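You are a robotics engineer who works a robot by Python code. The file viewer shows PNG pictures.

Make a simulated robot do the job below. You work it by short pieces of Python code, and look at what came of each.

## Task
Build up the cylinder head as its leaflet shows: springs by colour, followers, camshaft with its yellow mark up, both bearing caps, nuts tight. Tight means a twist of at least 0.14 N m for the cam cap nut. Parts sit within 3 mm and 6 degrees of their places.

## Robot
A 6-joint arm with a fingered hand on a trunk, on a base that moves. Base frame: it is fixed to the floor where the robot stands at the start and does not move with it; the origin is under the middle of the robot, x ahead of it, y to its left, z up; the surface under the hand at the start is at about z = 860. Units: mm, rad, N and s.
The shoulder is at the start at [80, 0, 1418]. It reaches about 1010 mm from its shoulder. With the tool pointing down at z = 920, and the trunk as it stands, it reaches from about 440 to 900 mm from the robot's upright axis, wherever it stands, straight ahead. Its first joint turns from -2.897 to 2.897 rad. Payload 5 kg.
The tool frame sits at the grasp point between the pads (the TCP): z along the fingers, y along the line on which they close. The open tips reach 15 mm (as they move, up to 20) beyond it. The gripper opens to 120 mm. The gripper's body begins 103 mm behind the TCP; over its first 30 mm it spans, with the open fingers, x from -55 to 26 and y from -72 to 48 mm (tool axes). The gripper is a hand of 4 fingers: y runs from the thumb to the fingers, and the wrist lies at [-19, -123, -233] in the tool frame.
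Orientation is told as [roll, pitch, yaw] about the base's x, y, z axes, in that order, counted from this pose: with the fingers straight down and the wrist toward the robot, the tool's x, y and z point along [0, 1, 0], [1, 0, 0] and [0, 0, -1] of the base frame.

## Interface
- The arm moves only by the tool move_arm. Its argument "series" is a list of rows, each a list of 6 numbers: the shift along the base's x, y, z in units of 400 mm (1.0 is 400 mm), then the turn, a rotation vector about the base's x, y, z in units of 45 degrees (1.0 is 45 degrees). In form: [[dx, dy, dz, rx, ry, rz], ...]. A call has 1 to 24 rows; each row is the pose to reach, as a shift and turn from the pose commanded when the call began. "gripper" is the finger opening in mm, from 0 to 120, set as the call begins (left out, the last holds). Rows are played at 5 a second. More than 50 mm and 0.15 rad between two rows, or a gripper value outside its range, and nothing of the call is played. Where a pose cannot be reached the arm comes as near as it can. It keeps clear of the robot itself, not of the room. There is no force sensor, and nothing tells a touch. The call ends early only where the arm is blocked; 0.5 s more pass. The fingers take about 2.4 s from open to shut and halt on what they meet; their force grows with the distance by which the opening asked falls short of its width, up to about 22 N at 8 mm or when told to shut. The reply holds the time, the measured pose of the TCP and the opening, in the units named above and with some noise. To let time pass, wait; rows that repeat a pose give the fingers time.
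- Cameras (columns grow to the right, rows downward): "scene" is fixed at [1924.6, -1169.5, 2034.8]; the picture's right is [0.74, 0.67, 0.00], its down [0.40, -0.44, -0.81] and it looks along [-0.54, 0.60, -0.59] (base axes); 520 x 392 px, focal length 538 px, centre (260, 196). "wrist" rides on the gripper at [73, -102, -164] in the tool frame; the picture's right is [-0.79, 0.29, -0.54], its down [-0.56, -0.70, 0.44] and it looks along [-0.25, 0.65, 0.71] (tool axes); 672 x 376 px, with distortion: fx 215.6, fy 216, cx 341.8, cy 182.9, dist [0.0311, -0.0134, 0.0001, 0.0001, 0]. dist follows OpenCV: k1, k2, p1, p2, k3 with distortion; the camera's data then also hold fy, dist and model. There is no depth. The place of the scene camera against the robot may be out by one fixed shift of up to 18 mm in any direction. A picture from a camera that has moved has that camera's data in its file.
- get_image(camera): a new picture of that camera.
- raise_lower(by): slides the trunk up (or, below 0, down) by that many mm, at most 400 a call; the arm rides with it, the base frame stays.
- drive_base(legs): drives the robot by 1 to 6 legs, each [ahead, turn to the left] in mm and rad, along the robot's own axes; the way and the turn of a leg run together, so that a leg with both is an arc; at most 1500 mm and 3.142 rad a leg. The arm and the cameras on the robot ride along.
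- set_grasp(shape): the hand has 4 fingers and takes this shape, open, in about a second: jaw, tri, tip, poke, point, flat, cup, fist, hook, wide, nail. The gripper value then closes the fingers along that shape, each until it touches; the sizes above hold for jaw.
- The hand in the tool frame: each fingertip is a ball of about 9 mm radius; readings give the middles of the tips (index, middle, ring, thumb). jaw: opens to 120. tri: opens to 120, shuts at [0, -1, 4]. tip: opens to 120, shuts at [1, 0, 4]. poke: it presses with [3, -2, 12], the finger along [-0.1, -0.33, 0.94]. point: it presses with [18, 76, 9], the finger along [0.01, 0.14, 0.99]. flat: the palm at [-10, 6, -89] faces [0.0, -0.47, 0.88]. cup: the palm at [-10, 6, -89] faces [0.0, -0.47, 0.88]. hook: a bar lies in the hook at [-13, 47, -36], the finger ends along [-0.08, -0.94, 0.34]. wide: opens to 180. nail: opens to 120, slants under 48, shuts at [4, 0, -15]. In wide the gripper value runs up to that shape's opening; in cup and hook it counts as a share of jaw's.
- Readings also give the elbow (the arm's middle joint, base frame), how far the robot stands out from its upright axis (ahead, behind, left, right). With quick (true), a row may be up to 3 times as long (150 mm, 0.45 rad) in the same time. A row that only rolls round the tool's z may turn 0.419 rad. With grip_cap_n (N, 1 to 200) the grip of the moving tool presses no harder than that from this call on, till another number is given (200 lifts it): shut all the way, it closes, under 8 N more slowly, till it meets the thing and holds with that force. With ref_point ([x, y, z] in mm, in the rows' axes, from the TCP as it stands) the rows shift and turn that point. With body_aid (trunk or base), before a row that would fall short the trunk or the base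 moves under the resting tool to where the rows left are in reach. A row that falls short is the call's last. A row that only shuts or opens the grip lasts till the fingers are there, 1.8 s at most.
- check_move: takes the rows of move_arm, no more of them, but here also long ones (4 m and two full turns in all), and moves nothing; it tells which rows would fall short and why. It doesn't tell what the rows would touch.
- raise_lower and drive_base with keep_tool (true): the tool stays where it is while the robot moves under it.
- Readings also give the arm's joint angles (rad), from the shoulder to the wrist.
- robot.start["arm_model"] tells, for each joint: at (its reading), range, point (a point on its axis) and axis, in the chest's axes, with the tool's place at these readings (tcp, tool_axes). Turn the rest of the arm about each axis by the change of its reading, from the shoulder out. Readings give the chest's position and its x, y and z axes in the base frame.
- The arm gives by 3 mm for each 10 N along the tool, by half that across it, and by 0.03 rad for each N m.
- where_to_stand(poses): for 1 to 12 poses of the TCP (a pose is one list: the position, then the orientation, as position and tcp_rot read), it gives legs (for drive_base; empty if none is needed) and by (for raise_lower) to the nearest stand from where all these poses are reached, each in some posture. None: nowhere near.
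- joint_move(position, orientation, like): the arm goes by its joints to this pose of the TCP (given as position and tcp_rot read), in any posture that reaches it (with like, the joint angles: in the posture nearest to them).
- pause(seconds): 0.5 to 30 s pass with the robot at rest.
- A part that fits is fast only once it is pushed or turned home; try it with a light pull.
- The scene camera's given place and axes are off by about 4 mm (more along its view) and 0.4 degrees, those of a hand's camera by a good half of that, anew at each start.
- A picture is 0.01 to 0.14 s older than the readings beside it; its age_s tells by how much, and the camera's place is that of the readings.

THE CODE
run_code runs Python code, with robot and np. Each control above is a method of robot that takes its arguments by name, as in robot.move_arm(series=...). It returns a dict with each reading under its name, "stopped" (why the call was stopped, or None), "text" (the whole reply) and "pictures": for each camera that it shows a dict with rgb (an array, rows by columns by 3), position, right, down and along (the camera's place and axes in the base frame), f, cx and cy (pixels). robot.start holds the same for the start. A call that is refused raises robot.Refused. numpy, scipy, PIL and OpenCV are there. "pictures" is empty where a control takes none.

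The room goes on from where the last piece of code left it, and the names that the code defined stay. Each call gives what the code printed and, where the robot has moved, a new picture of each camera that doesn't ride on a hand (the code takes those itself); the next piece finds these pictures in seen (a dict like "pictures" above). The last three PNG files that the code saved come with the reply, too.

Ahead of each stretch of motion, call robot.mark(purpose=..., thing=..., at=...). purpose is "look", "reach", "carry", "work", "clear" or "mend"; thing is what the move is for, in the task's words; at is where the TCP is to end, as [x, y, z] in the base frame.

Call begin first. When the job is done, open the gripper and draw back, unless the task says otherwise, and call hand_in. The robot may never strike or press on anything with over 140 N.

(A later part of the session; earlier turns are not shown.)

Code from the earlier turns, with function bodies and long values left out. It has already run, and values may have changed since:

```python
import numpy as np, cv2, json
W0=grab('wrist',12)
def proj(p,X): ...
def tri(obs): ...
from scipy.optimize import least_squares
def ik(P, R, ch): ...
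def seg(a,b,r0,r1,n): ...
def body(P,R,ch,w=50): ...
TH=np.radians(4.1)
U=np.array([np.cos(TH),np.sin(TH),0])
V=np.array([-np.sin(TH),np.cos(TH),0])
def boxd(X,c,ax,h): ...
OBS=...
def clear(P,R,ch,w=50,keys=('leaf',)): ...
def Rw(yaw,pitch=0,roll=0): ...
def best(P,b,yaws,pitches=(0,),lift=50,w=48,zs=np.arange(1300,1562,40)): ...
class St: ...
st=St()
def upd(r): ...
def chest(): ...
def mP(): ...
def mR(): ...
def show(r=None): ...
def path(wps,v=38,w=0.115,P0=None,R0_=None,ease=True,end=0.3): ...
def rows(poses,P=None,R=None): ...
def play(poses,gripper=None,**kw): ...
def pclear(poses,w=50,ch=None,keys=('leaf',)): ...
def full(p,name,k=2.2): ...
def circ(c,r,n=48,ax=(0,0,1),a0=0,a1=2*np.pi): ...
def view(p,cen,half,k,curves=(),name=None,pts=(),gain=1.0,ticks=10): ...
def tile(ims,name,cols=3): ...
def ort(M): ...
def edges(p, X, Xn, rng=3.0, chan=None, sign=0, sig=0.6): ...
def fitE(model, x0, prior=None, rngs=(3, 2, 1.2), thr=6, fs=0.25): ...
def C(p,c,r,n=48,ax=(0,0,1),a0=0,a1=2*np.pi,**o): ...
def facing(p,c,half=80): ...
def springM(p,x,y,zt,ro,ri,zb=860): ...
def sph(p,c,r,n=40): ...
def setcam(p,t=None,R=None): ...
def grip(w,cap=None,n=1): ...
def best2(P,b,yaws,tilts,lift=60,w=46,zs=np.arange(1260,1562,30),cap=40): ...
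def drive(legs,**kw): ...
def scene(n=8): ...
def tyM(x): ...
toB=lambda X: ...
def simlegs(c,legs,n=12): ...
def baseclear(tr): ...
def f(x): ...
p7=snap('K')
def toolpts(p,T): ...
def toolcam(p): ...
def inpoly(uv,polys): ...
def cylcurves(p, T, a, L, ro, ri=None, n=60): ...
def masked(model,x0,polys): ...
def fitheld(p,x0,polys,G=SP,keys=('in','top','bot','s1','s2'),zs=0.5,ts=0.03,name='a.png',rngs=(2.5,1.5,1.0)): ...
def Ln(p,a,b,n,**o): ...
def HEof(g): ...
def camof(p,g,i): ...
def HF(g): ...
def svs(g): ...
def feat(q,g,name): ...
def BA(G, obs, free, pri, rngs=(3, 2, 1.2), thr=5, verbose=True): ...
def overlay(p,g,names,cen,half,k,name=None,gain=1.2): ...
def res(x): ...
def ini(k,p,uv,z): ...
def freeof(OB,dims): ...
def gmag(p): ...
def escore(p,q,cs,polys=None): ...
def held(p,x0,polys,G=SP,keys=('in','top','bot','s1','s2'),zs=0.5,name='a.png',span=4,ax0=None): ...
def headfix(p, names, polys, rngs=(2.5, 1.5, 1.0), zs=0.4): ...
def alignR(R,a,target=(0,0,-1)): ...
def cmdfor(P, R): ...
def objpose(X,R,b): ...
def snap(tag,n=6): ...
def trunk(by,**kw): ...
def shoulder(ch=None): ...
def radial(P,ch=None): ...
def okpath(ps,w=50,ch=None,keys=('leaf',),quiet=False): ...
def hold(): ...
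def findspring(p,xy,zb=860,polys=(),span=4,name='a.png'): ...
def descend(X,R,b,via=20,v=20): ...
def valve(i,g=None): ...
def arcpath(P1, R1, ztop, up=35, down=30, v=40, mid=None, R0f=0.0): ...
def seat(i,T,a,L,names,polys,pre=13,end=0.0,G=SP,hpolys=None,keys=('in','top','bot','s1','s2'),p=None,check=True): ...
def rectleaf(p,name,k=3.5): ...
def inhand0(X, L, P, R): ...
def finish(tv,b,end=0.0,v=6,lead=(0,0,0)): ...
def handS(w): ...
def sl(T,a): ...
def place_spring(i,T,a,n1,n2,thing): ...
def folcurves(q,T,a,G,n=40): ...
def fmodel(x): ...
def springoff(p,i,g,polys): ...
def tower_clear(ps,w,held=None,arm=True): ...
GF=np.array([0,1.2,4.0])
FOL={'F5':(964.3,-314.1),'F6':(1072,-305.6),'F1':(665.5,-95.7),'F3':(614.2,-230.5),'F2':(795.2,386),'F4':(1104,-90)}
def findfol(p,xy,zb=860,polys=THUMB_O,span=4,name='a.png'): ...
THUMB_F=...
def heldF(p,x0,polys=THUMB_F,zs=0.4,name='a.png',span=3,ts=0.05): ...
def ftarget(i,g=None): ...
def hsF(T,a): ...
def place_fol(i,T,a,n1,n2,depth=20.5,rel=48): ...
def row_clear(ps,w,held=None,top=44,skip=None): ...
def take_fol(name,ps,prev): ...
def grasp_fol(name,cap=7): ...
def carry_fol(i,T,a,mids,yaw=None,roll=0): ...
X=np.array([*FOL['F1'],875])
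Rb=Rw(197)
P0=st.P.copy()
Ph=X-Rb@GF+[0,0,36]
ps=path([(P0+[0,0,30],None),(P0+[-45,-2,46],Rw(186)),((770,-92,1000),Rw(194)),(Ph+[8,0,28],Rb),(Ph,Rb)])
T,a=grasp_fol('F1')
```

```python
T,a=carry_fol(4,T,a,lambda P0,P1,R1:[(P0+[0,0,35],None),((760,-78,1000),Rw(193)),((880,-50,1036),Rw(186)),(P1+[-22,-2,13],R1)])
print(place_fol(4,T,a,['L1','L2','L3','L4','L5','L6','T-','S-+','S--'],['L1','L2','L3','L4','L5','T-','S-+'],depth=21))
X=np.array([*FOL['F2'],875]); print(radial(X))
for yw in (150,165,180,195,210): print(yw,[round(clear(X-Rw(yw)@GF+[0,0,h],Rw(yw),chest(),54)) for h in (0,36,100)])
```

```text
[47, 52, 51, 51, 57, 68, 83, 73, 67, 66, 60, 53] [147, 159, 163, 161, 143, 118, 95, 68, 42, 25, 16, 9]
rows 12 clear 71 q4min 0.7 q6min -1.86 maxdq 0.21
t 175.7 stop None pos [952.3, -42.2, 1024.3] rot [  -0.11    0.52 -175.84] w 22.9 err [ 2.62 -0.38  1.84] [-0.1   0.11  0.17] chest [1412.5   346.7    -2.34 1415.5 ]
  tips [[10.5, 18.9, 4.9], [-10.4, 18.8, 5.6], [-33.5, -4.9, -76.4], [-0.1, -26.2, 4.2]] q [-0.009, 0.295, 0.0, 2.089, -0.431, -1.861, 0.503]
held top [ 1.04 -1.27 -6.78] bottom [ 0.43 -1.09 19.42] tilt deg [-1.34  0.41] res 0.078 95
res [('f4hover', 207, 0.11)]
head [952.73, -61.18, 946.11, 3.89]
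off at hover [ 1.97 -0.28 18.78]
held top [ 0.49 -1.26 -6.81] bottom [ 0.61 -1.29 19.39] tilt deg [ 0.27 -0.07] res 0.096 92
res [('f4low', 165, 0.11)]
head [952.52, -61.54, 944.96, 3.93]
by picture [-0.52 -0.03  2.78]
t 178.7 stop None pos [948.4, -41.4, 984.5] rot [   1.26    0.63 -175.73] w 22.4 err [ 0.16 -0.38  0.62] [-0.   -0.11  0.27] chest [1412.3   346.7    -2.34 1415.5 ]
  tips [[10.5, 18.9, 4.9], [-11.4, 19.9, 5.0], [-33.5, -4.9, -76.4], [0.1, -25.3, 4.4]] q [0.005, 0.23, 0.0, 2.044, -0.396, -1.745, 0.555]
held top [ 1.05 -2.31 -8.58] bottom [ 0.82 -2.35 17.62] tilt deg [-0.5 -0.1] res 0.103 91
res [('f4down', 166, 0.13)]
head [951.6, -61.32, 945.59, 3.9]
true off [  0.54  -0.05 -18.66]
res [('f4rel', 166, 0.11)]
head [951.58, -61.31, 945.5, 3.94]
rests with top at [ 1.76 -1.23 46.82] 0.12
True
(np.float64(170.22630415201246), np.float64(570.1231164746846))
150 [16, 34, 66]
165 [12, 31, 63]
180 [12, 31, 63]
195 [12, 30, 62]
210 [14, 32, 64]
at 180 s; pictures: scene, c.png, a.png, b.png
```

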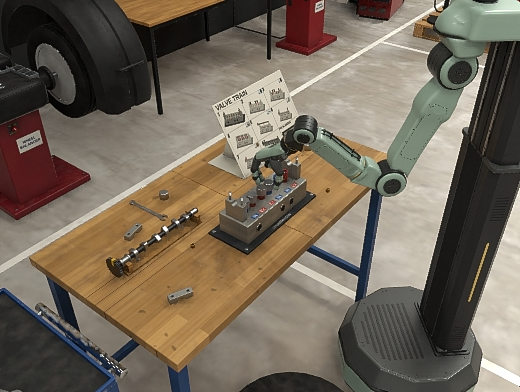

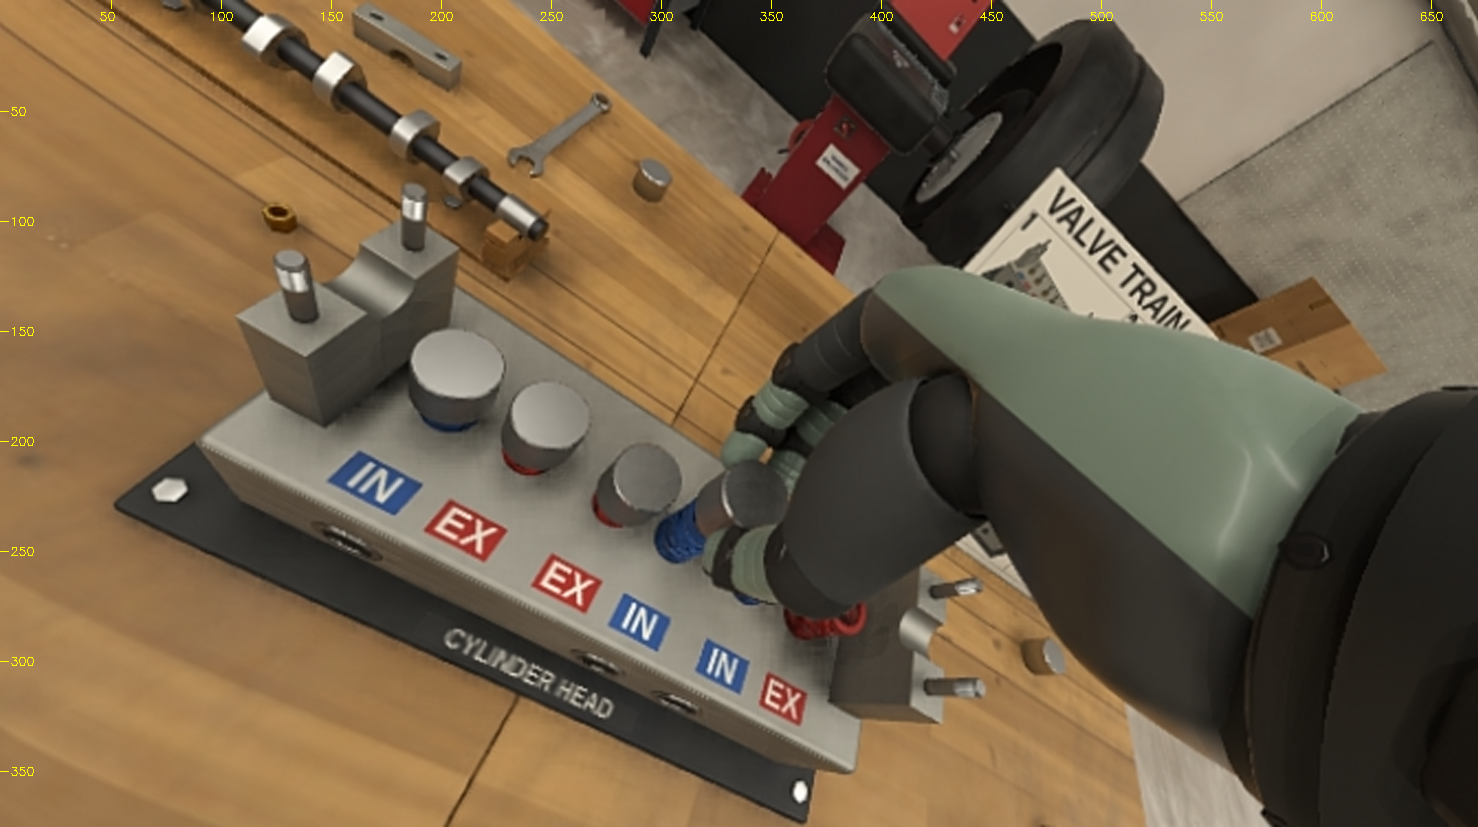

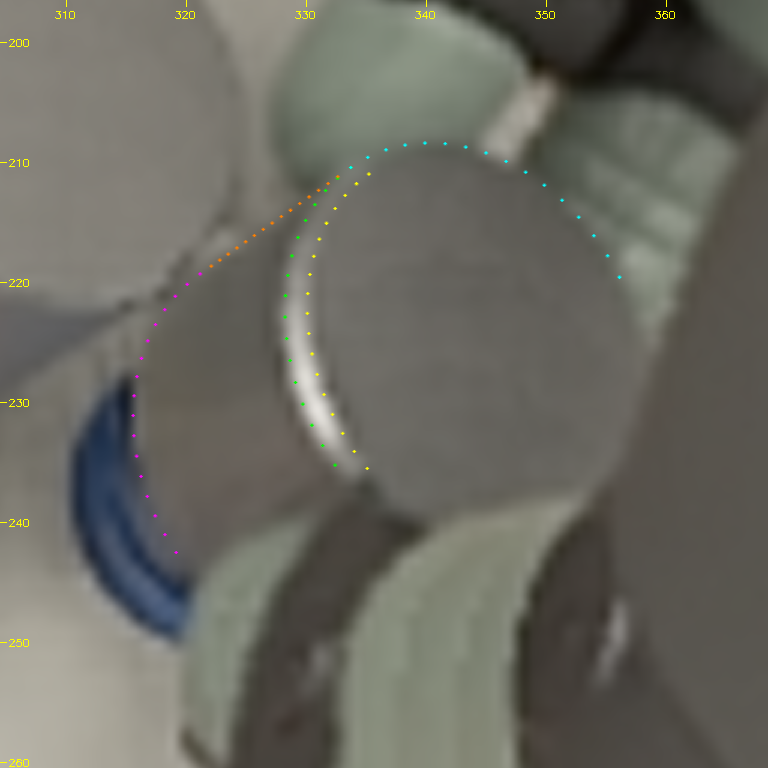

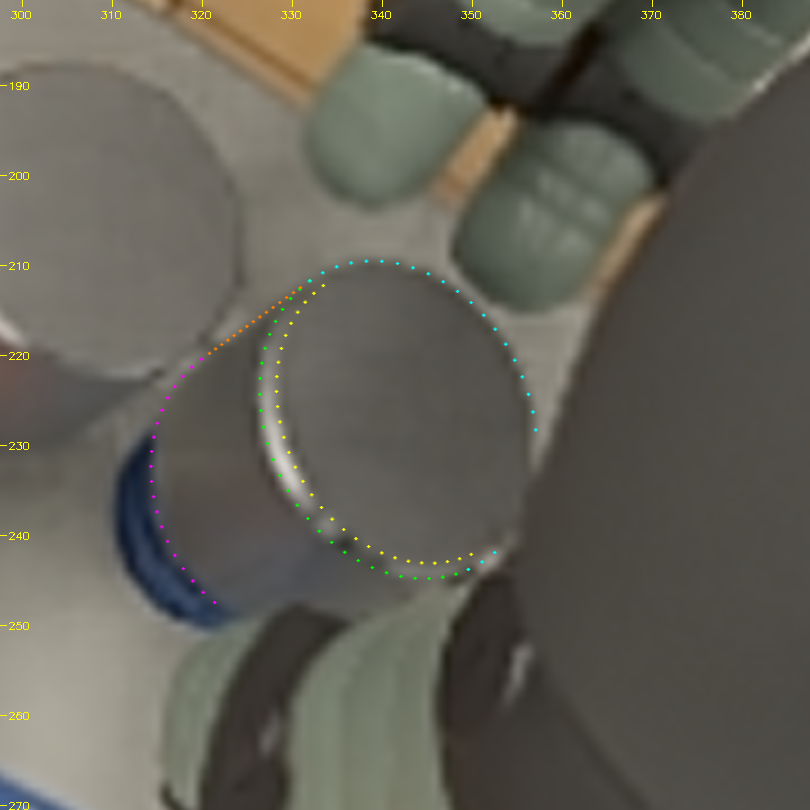

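```python
Rb=Rw(150); P0=st.P.copy(); Ph=X-Rb@GF+[0,0,36]
ps=path([(P0+[0,0,30],None),(P0+[-45,15,52],Rw(184)),((850,100,1040),Rw(178)),((820,280,985),Rw(160)),(Ph+[2,-8,24],Rb),(Ph,Rb)])
take_fol('F2',ps,4); T,a=grasp_fol('F2')
```

```text
[36, 60, 74, 70, 43, 17, 19, 42, 68, 95, 117, 120, 132, 150, 170, 174, 174] [35, 42, 47, 66, 90, 115, 141, 165, 174, 186, 203, 219, 221, 219]
rows 17 clear 34 q4min 1.82 q6min -1.83 maxdq 0.08
t 184.1 stop None pos [797.9, 385.3, 915.5] rot [  0.29   0.06 149.94] w 51.5 err [ 1.66 -0.1   0.5 ] [-0.28  0.09 -0.06] chest [1412.3   346.8    -2.34 1415.5 ]
  tips [[11.5, 36.0, 5.0], [-10.9, 36.2, 4.7], [-32.8, -7.7, -65.7], [0.5, -36.8, 4.2]] q [0.923, 0.218, 0.0, 1.831, -0.237, -1.449, 0.361]
follower [794.39 385.64] shift [-0.81 -0.36] 0.32 76
t 185.2 stop None pos [796.2, 384.8, 880.1] rot [  0.29  -0.06 149.94] w 51.5 err [ 2.42 -0.36  1.6 ] [-0.22  0.19 -0.06] chest [1412.3   346.9    -2.34 1415.5 ]
  tips [[11.5, 36.0, 5.0], [-10.9, 36.2, 4.7], [-32.8, -7.7, -65.7], [0.5, -36.8, 4.2]] q [0.922, 0.195, 0.0, 1.752, -0.244, -1.347, 0.389]
t 186.7 stop None pos [796.3, 384.7, 880.3] rot [  0.17  -0.17 150.  ] w 22.8 err [ 2.52 -0.46  1.8 ] [-0.06  0.23  0.  ] chest [1412.4   346.8    -2.34 1415.5 ]
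  tips [[12.2, 20.0, 6.4], [-10.7, 21.2, 5.3], [-34.2, -8.3, -67.2], [-1.0, -25.1, 3.7]] q [0.922, 0.195, 0.0, 1.754, -0.244, -1.347, 0.389]
held top [-0.77 -0.03 -5.92] bottom [-1.05 -0.25 20.28] tilt deg [-0.6  -0.48] res 0.098 92
at 187 s; pictures: scene, b.png, a.png, c.png
```

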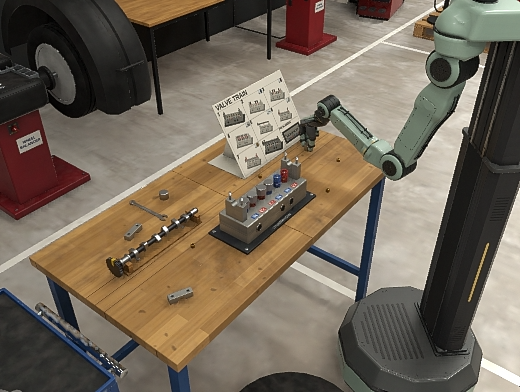

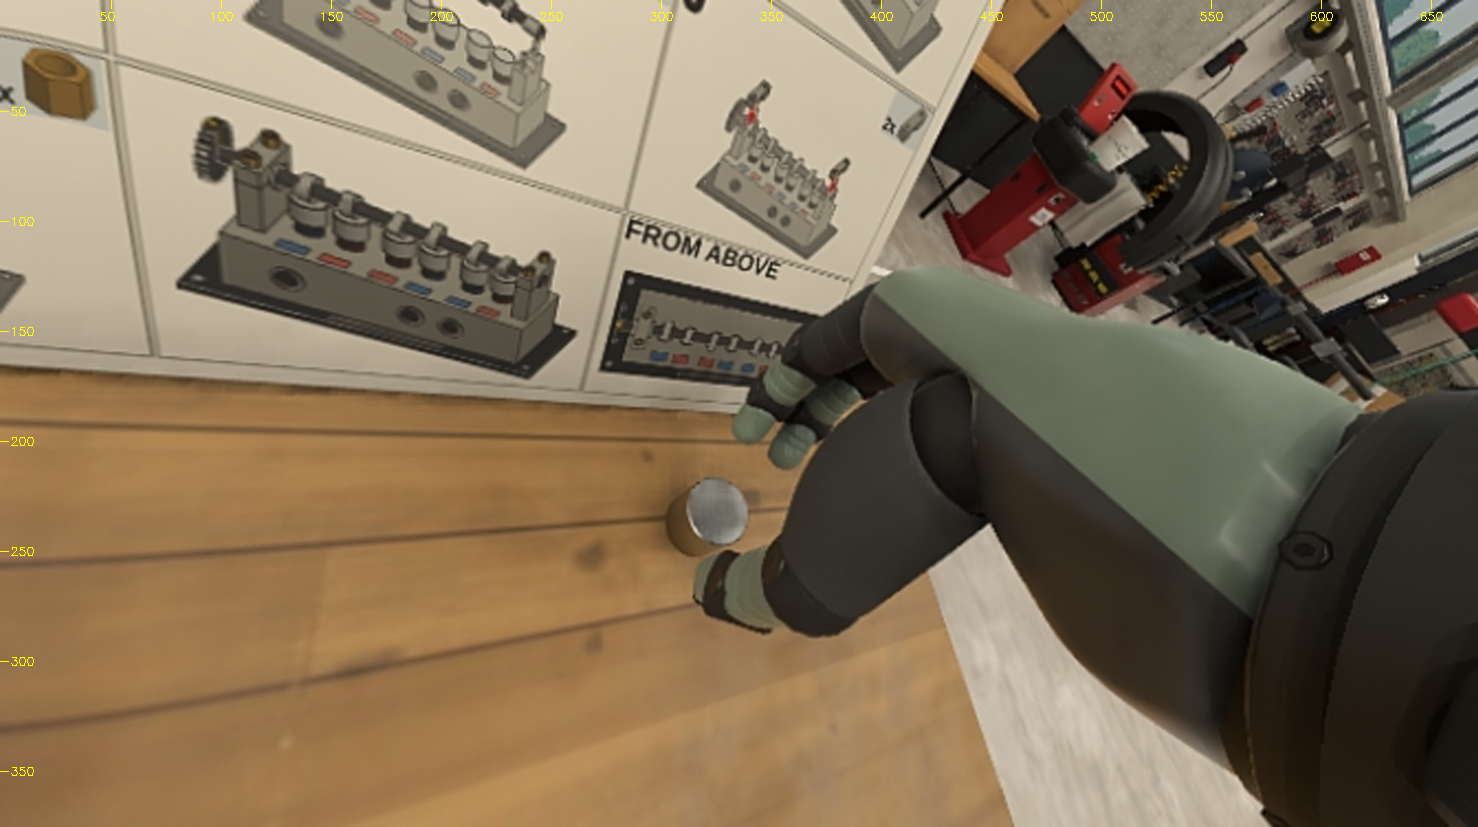

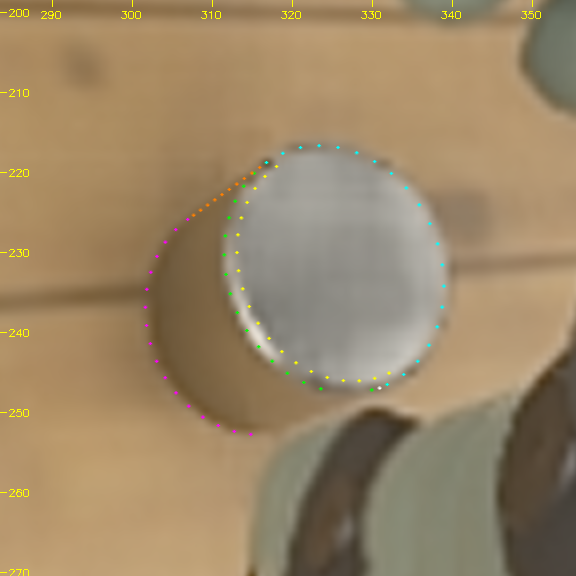

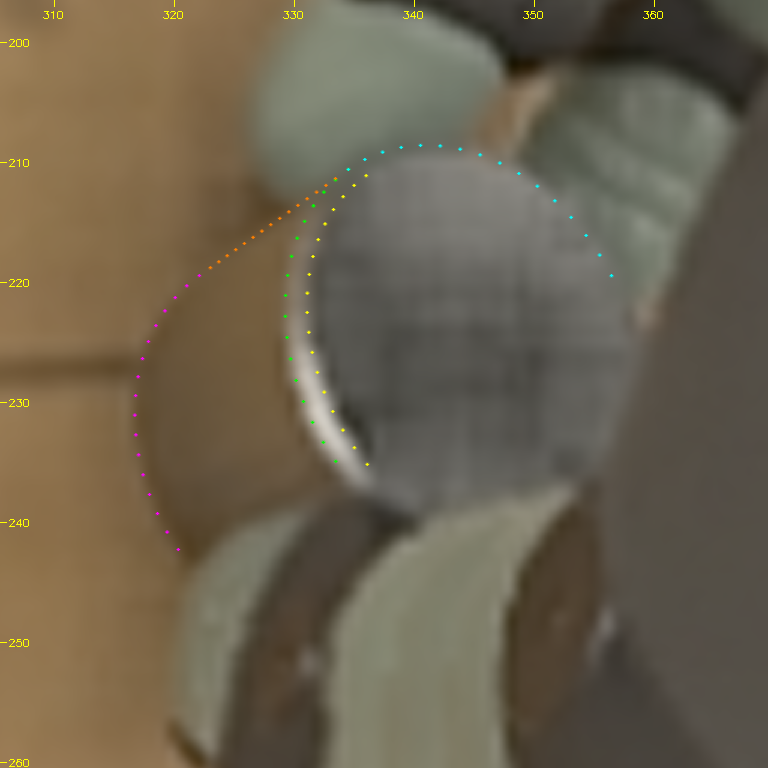

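```python
pl=[q for q in st.pics if q['tag']=='F2hover'][0]
T,a=carry_fol(5,T,a,lambda P0,P1,R1:[(P0+[2,0,35],None),((822,290,985),Rw(160)),((850,110,1042),Rw(178)),((895,18,1040),Rw(184)),(P1+[-18,-1,12],R1)])
print(place_fol(5,T,a,['L2','L3','L4','L5','L6','T-','S-+','S--'],['L2','L3','L4','L5','L6'],depth=21))
view(pl,(175,100),(105,80),7,[],'c.png');
```

```text
[167, 174, 163, 145, 131, 124, 124, 98, 72, 47, 26, 24, 40, 50, 44, 40] [212, 219, 212, 198, 185, 178, 168, 146, 121, 96, 72, 53, 43, 26, 14, 7]
rows 16 clear 26 q4min 1.77 q6min -1.85 maxdq 0.09
t 190.4 stop None pos [946.4, 7.8, 1020.9] rot [   0.63   -0.29 -176.18] w 21.6 err [ 1.47  0.25 -0.69] [-0.08  0.04 -0.28] chest [1412.4   346.5    -2.34 1415.5 ]
  tips [[12.2, 20.0, 6.4], [-10.7, 21.2, 5.3], [-33.8, -4.0, -77.9], [0.3, -24.1, 3.6]] q [0.087, 0.218, 0.0, 2.189, -0.382, -1.838, 0.443]
held top [-0.48  0.28 -5.96] bottom [-0.56  0.13 20.24] tilt deg [-0.19 -0.32] res 0.088 94
res [('f5hover', 190, 0.1)]
head [952.64, -60.72, 945.47, 3.89]
off at hover [-1.35 -0.4  15.19]
held top [-0.47  0.22 -6.  ] bottom [-0.5   0.02 20.2 ] tilt deg [-0.06 -0.43] res 0.108 95
res [('f5low', 100, 0.1)]
head [952.9, -61.86, 946.34, 4.01]
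by picture [ 0.42 -1.24  4.96]
t 193.3 stop None pos [947.6, 8.4, 985.5] rot [   0.17   -0.34 -175.61] w 21.3 err [ 1.73 -0.63  1.06] [-0.06  0.06  0.29] chest [1412.3   346.7    -2.34 1415.5 ]
  tips [[12.2, 20.0, 6.4], [-10.7, 21.2, 5.3], [-33.8, -4.0, -77.9], [0.3, -24.1, 3.6]] q [0.086, 0.155, 0.0, 2.147, -0.375, -1.738, 0.471]
held top [ 0.36 -1.54 -8.92] bottom [ 0.18 -1.79 17.28] tilt deg [-0.4  -0.55] res 0.108 95
res [('f5down', 100, 0.19)]
head [952.23, -61.98, 945.87, 3.96]
true off [  2.3    1.05 -17.65]
False
at 193 s; pictures: scene, a.png, c.png
```

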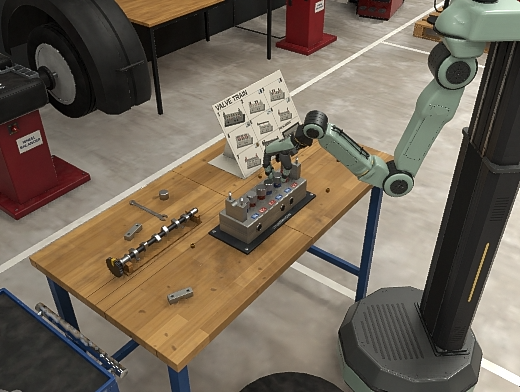

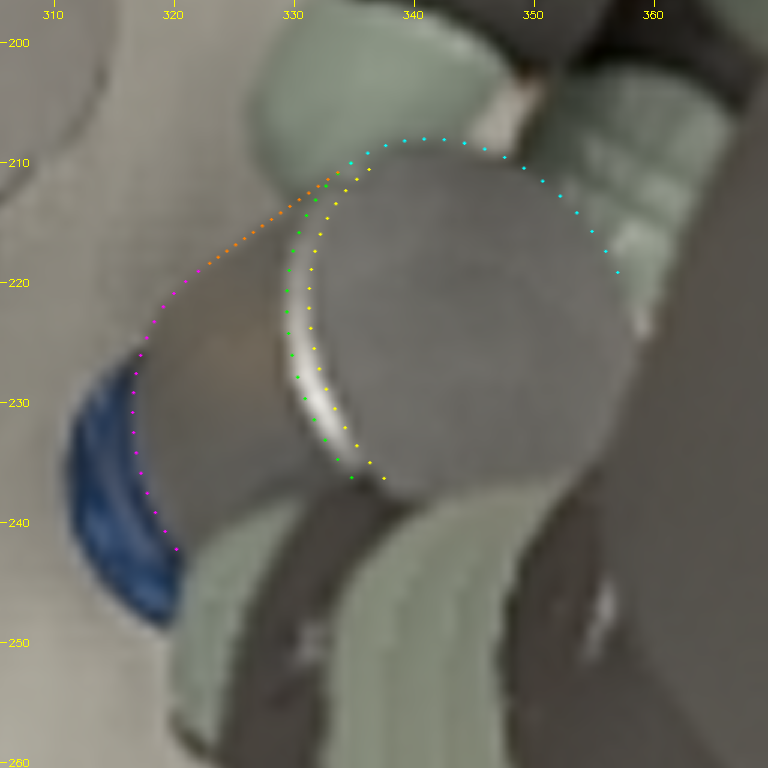

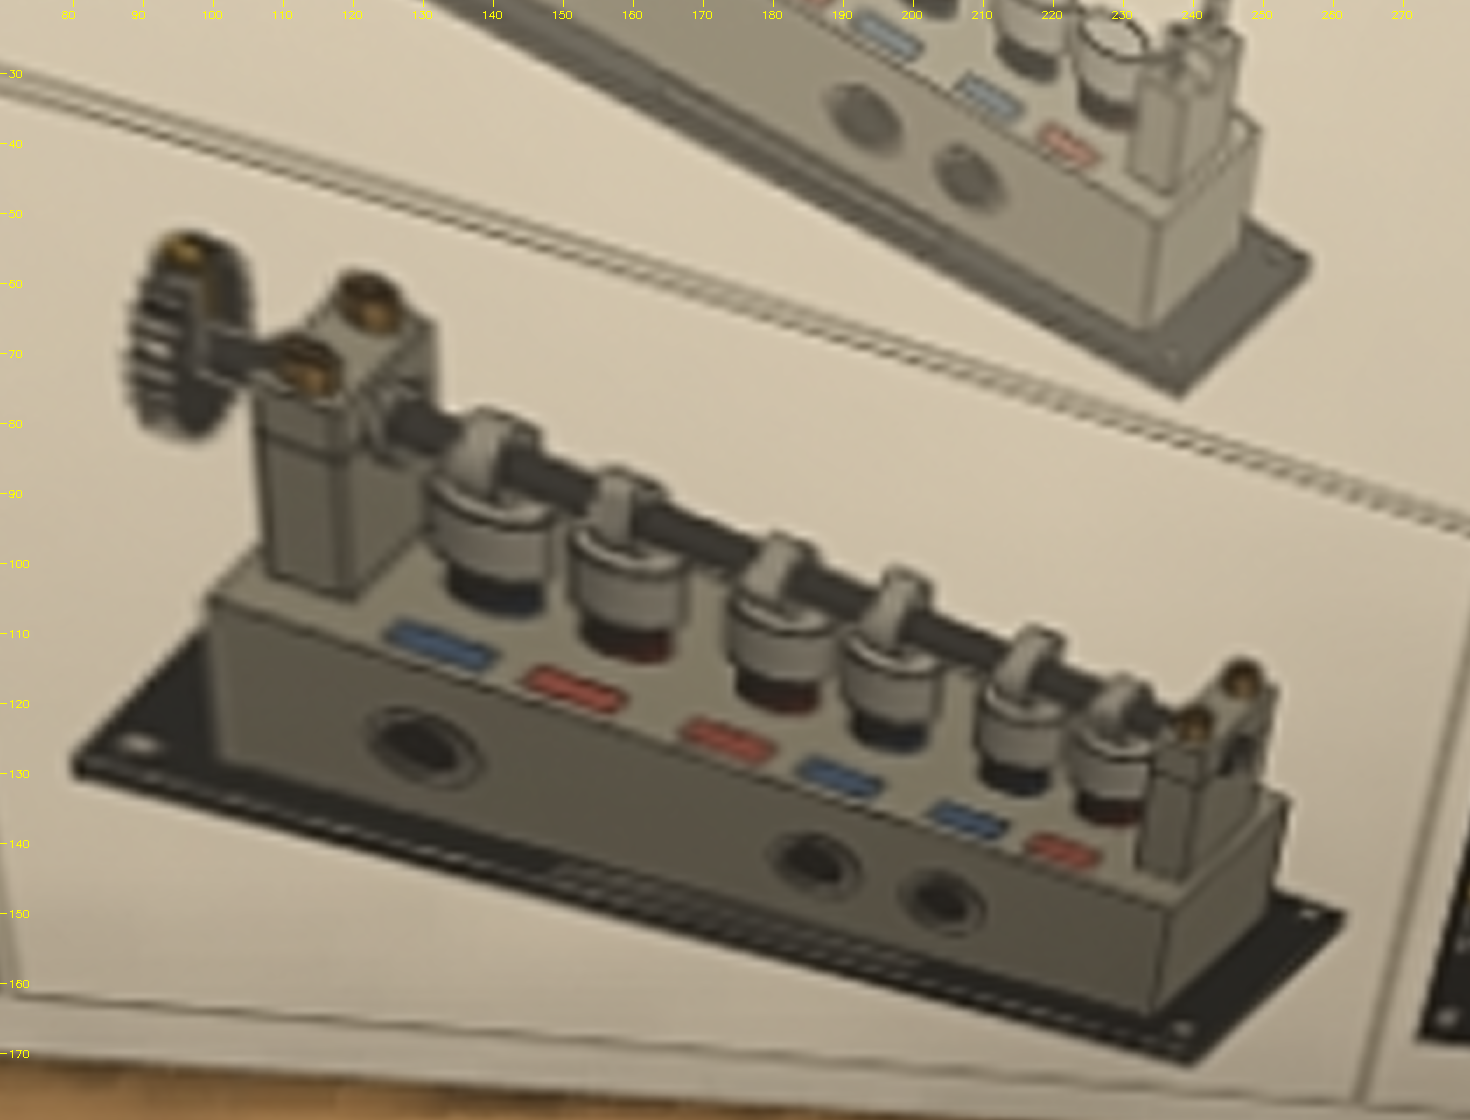

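```python
robot.mark(purpose='clear',thing='follower',at=[float(v) for v in st.P+[0,0,60]])
grip(48); p=snap('f5rel'); view(p,st.P,(110,60),6,[],'a.png',gain=1.3)
PI={p['tag']:p for p in st.pics}
view(PI['F5hover'],(320,70),(70,70),8,[],'b.png',gain=1.3)
view(p7,(255,150),(55,75),9,[],'c.png',gain=1.2);
```

```text
at 195 s; pictures: scene, a.png, b.png, c.png
```

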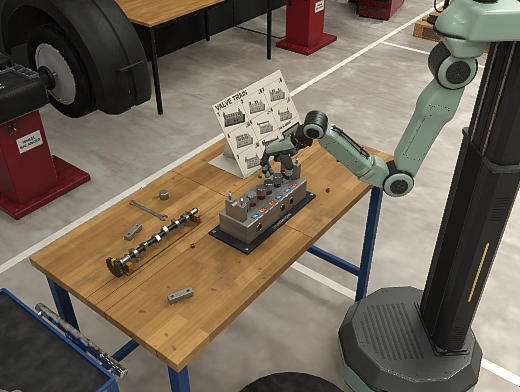

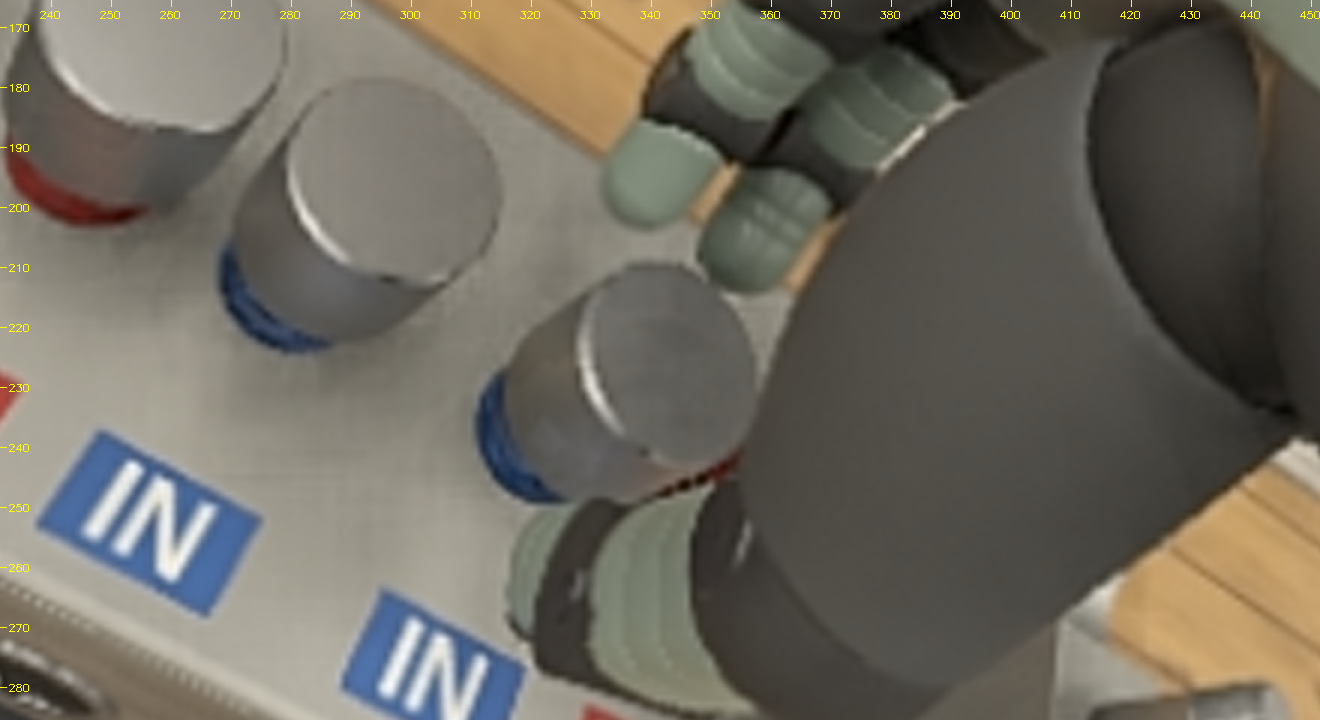

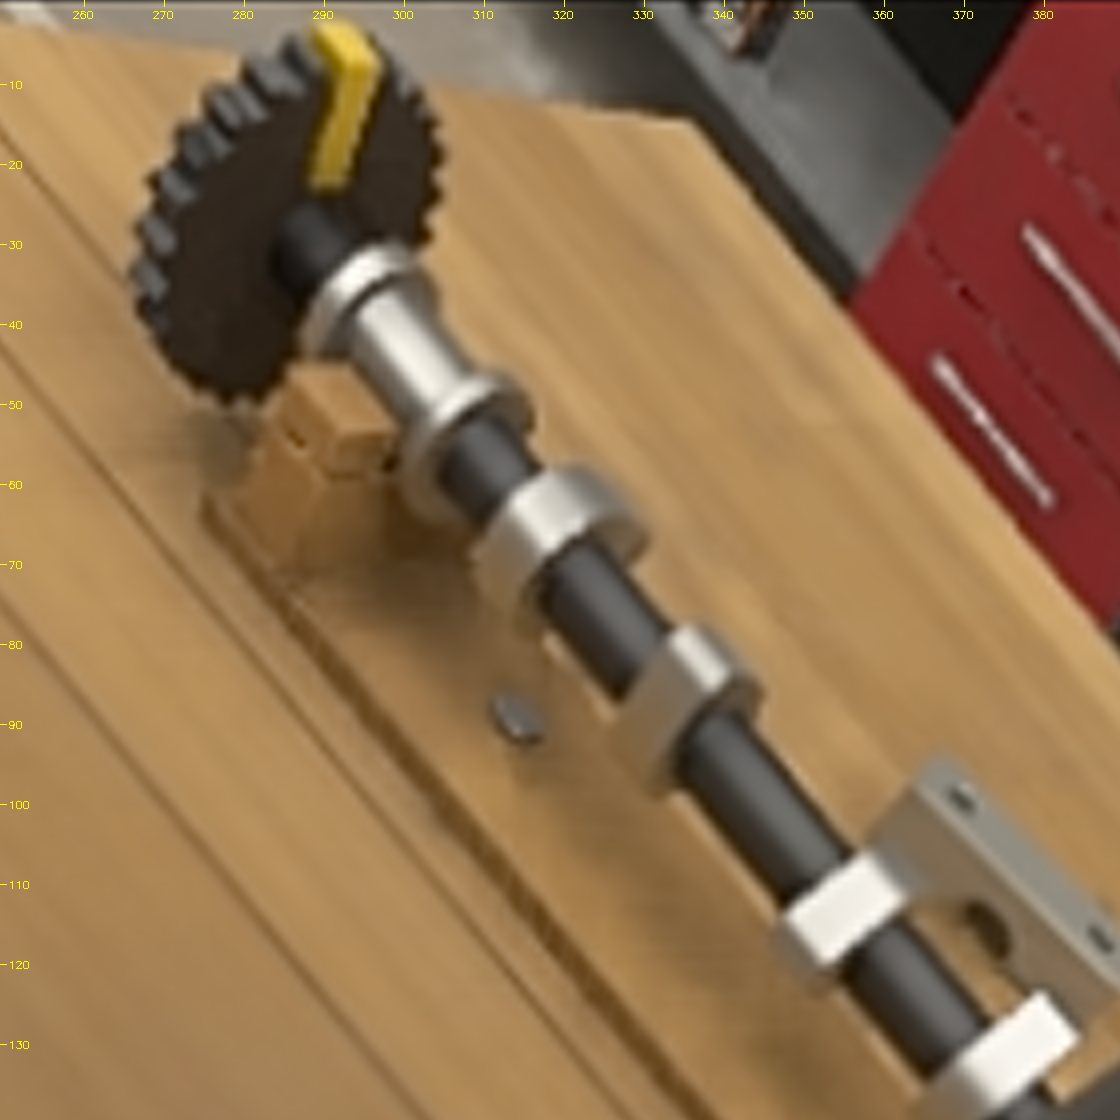

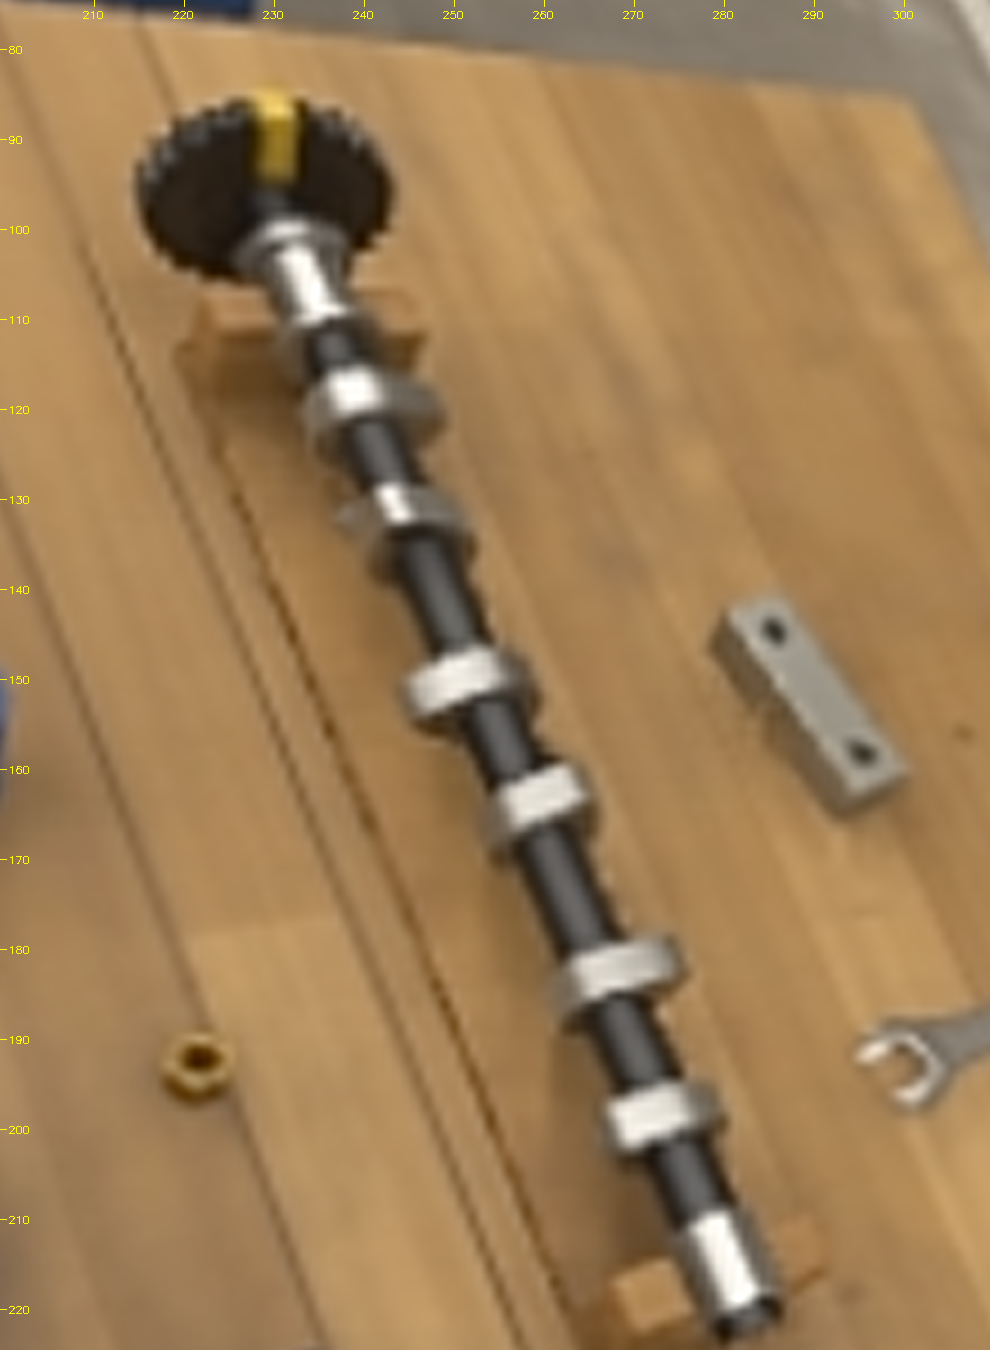

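```python
def orthoUV(p,o,ea,eb,a0,a1,b0,b1,k,grid=10):
    aa,bb=np.meshgrid(np.arange(a0,a1,1/k),np.arange(b1,b0,-1/k)); P=np.array(o)+aa.reshape(-1,1)*ea+bb.reshape(-1,1)*eb
    uv=proj(p,P).reshape(aa.shape+(2,)).astype(np.float32); im=cv2.remap(p['rgb'],uv[...,0],uv[...,1],cv2.INTER_CUBIC)
    for x in np.arange(np.ceil(a0/grid)*grid,a1,grid):
        X=int((x-a0)*k); cv2.line(im,(X,0),(X,7),(0,255,255),1)
        if x%(2*grid)==0: cv2.putText(im,str(int(x)),(X-12,19),0,0.35,(0,255,255),1)
    for y in np.arange(np.ceil(b0/grid)*grid,b1,grid):
        Y=int((b1-y)*k); cv2.line(im,(0,Y),(7,Y),(0,255,255),1); cv2.putText(im,str(int(y)),(9,Y+4),0,0.35,(0,255,255),1)
    return im
e1=tri([(p7,282.5,220.5),(PI['v4hover'],245.2,97.6),(PI['v5hover'],213,83),(PI['F1hover'],38.5,193.5)]); print('end',e1)
e2=tri([(p7,230.3,86.3),(PI['F5hover'],293.3,5),(PI['F6hover'],336.5,13.5),(W0,463.5,330.3)]); print('mark top',e2)
o=e1[0]-165*V
def sideview(p,o,d,a0=-215,a1=180,h=45,k=3.8):
    w=np.array(p['position'])-o; w-=d*(w@d); w/=np.linalg.norm(w); eb=np.cross(w,d); return orthoUV(p,o,d,eb,a0,a1,-h,h,k)
tile([sideview(PI[t],o,V) for t in ('v1hover','B1up','K','F5hover')],'a.png',1)
```

```text
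end (array([ 795.7 , -238.33,  904.18]), [[0.2, 0.2], [0.3, 0.4], [0.0, 0.6], [-2.5, -3.0]])
mark top (array([ 823.35, -589.34,  934.18]), [[-0.7, -0.2], [-0.4, 0.8], [0.9, -1.4], [-0.5, 0.3]])
at 195 s; pictures: a.png
```

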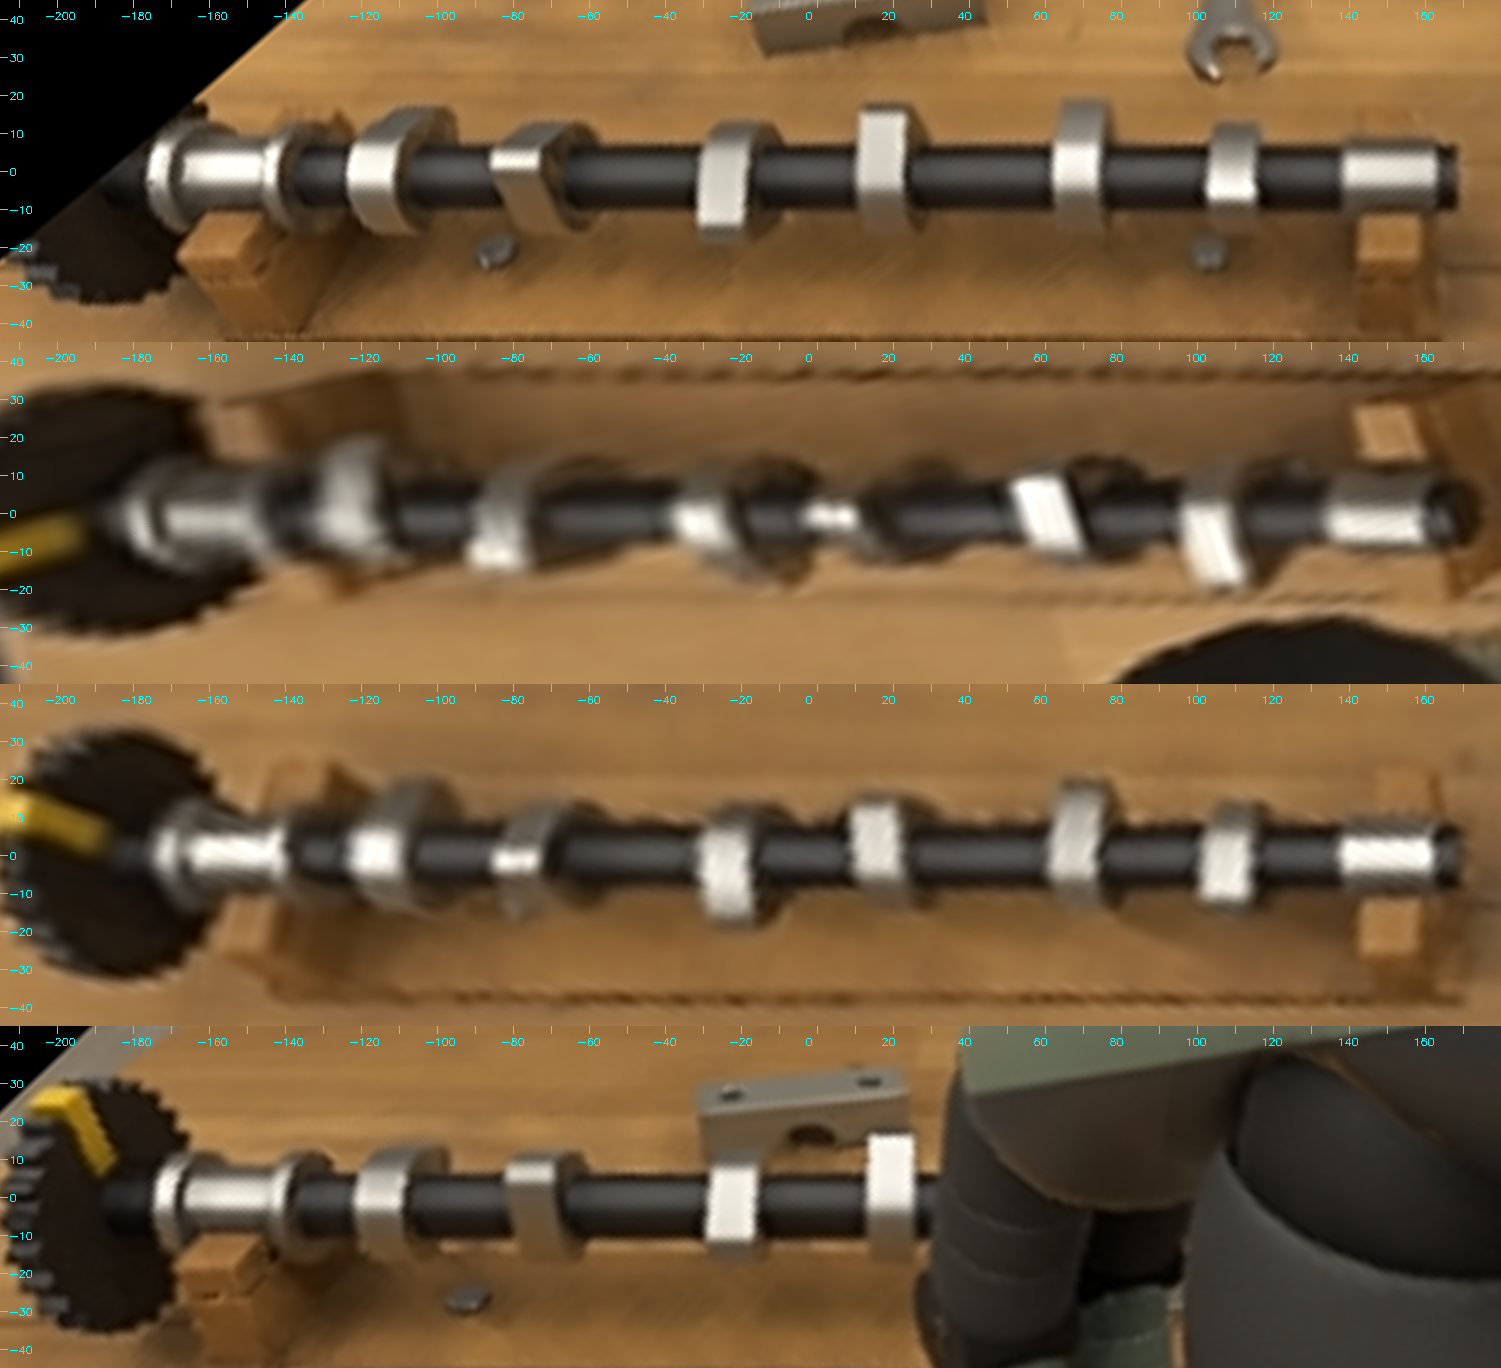

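```python
P0=st.P.copy(); Pc=np.array([915.,-45,1082]); Rc=Rw(212)
ps=path([(P0+[0,0,32],None),(P0+[-14,-14,70],Rw(190)),(Pc,Rc)]); print(tower_clear(ps,48),row_clear(ps,48)); ok=okpath(ps,48)
c=chest(); goal=np.r_[(120*U-200*V)[:2],TH]
def mk(x): return [(-150,0),(0,x[0]),(x[1],0),(420*np.pi/2,np.pi/2),(x[2],0),(440*np.pi/2,np.pi/2)]
h1=(np.pi/2+TH)-(c[2]+2*np.pi)
def f(x):
    e=simlegs(c,mk([h1,*x]))[-1]; return [e[:2]@U[:2]-15,e[:2]@V[:2]-530]
o=least_squares(f,[190,600]); legsA=mk([h1,*o.x]); tr=simlegs(c,legsA); print(legsA,baseclear(tr))
print('table clearance',(boxd(np.c_[tr[24:,:2],np.full(len(tr)-24,840)],*OBS['table'])-338).min())
print([(round(t[:2]@U[:2]),round(t[:2]@V[:2])) for t in tr[11::12]])
```

```text
[30, 38, 67, 86, 97, 105, 109, 111] [4, 19, 46, 61, 71, 76, 78, 78]
rows 8 clear 81 q4min 2.1 q6min -1.9 maxdq 0.09
[(-150, 0), (0, np.float64(-2.303517684694059)), (np.float64(204.85029960412533), 0), (659.7344572538566, 1.5707963267948966), (np.float64(669.462752435016), 0), (691.1503837897545, 1.5707963267948966)] [64.11 38.92 24.86]
table clearance 51.49105073941098
[(1545, 345), (1545, 345), (1545, 550), (1125, 970), (455, 970), (15, 530)]
at 195 s; pictures: none, as the robot has not moved
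```

```python
play(ps); show()
robot.mark(purpose='reach',thing='follower',at=[614,-230,879])
drive(legsA)
c=chest(); print('uv',np.array(c[:2])@U[:2],np.array(c[:2])@V[:2],np.degrees(c[2]-TH))
p=snap('side'); full(p,'a.png')
```

```text
t 197.0 stop None pos [917.5, -44.7, 1082.2] rot [   0.11    0.17 -147.82] w 48.2 err [2.5 0.3 0.2] [-0.01 -0.21  0.18] chest [1412.    346.6    -2.34 1415.5 ]
  tips [[10.8, 33.3, 5.0], [-10.6, 32.6, 5.1], [-33.7, -8.2, -64.9], [-0.8, -34.6, 3.7]] q [0.176, 0.419, 0.0, 2.11, -0.04, -1.885, 0.042]
t 219.3 stop None pos [-61.2, -81.6, 1081.7] rot [  0.17   0.11 -99.12] w 48.2 err [ 0.35  1.22 -0.3 ] [ 0.09 -0.19  0.03] chest [ -29.4   549.1    -1.49 1415.8 ]
  tips [[10.8, 33.3, 5.0], [-10.6, 32.6, 5.1], [-33.7, -8.2, -64.9], [-0.8, -34.6, 3.7]] q [0.176, 0.419, 0.0, 2.11, -0.04, -1.885, 0.044]
[-26.2, 548.4, -1.489] [700.0, 296.0, 338.0, 338.0]
uv 9.934487664908087 549.7967587707623 -89.16649273196347
at 219 s; pictures: scene, a.png
```

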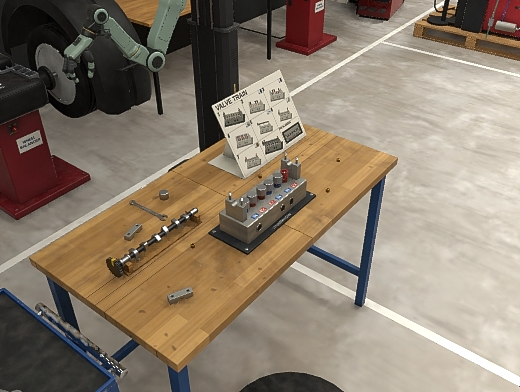

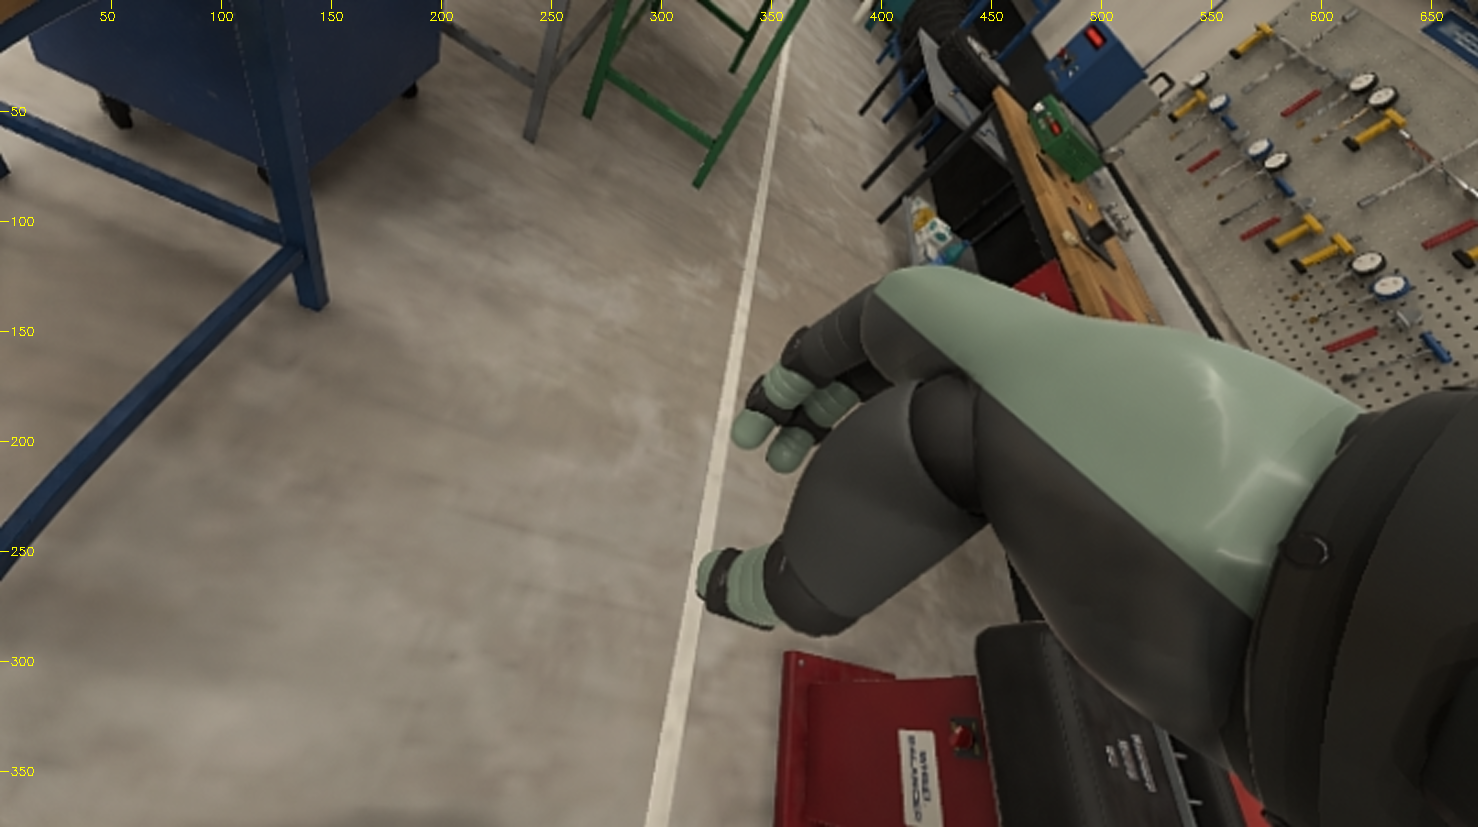

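```python
c=chest(); goal=np.r_[(120*U-205*V)[:2],TH]
def f(x):
    e=simlegs(c,[(x[0],0),(x[1],x[2])])[-1]-goal; return np.r_[e[:2],e[2]*300]
o=least_squares(f,[640,170,1.57]); legs=[(o.x[0],0),(o.x[1],o.x[2])]; print(legs,o.fun)
drive(legs); c=chest(); print('uv',np.array(c[:2])@U[:2],np.array(c[:2])@V[:2],np.degrees(c[2]-TH))
p=snap('N'); full(p,'a.png')
X=np.array([*FOL['F3'],875]); print(radial(X))
for yw in (-20,-10,4,20): print(yw,[round(clear(X-Rw(yw)@GF+[0,0,h],Rw(yw),chest(),54)) for h in (0,36,100)],ik(X-Rw(yw)@GF,Rw(yw),chest()))
```

```text
[(np.float64(655.7922614802588), 0), (np.float64(156.35001393760433), np.float64(1.5562488806283568))] [0. 0. 0.]
t 227.7 stop None pos [764.4, -226.0, 1082.4] rot [ 0.17  0.   -8.94] w 48.2 err [-3.01 -0.46  0.4 ] [ 0.17 -0.03  0.06] chest [ 135.4  -195.1     0.09 1414.9 ]
  tips [[10.8, 33.3, 5.0], [-10.6, 32.6, 5.1], [-33.7, -8.2, -64.9], [-0.8, -34.6, 3.7]] q [0.176, 0.419, 0.0, 2.11, -0.042, -1.885, 0.044]
[131.4, -196.4, 0.086] [700.0, 296.0, 338.0, 338.0]
uv 121.1043306195428 -204.28145071247283 0.9886119842748855
(np.float64(353.92787004198715), np.float64(401.56750269766536))
-20 [-4, 10, 45] [ 0.15 -0.22  0.    2.21 -0.17 -1.37  0.26]
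-10 [-3, 11, 45] [ 0.23 -0.22  0.    2.21 -0.02 -1.34  0.03]
4 [7, 20, 48] [ 0.34 -0.19  0.    2.19  0.19 -1.38 -0.3 ]
20 [28, 41, 54] [ 0.43 -0.14  0.    2.14  0.4  -1.48 -0.62]
at 228 s; pictures: scene, a.png
```

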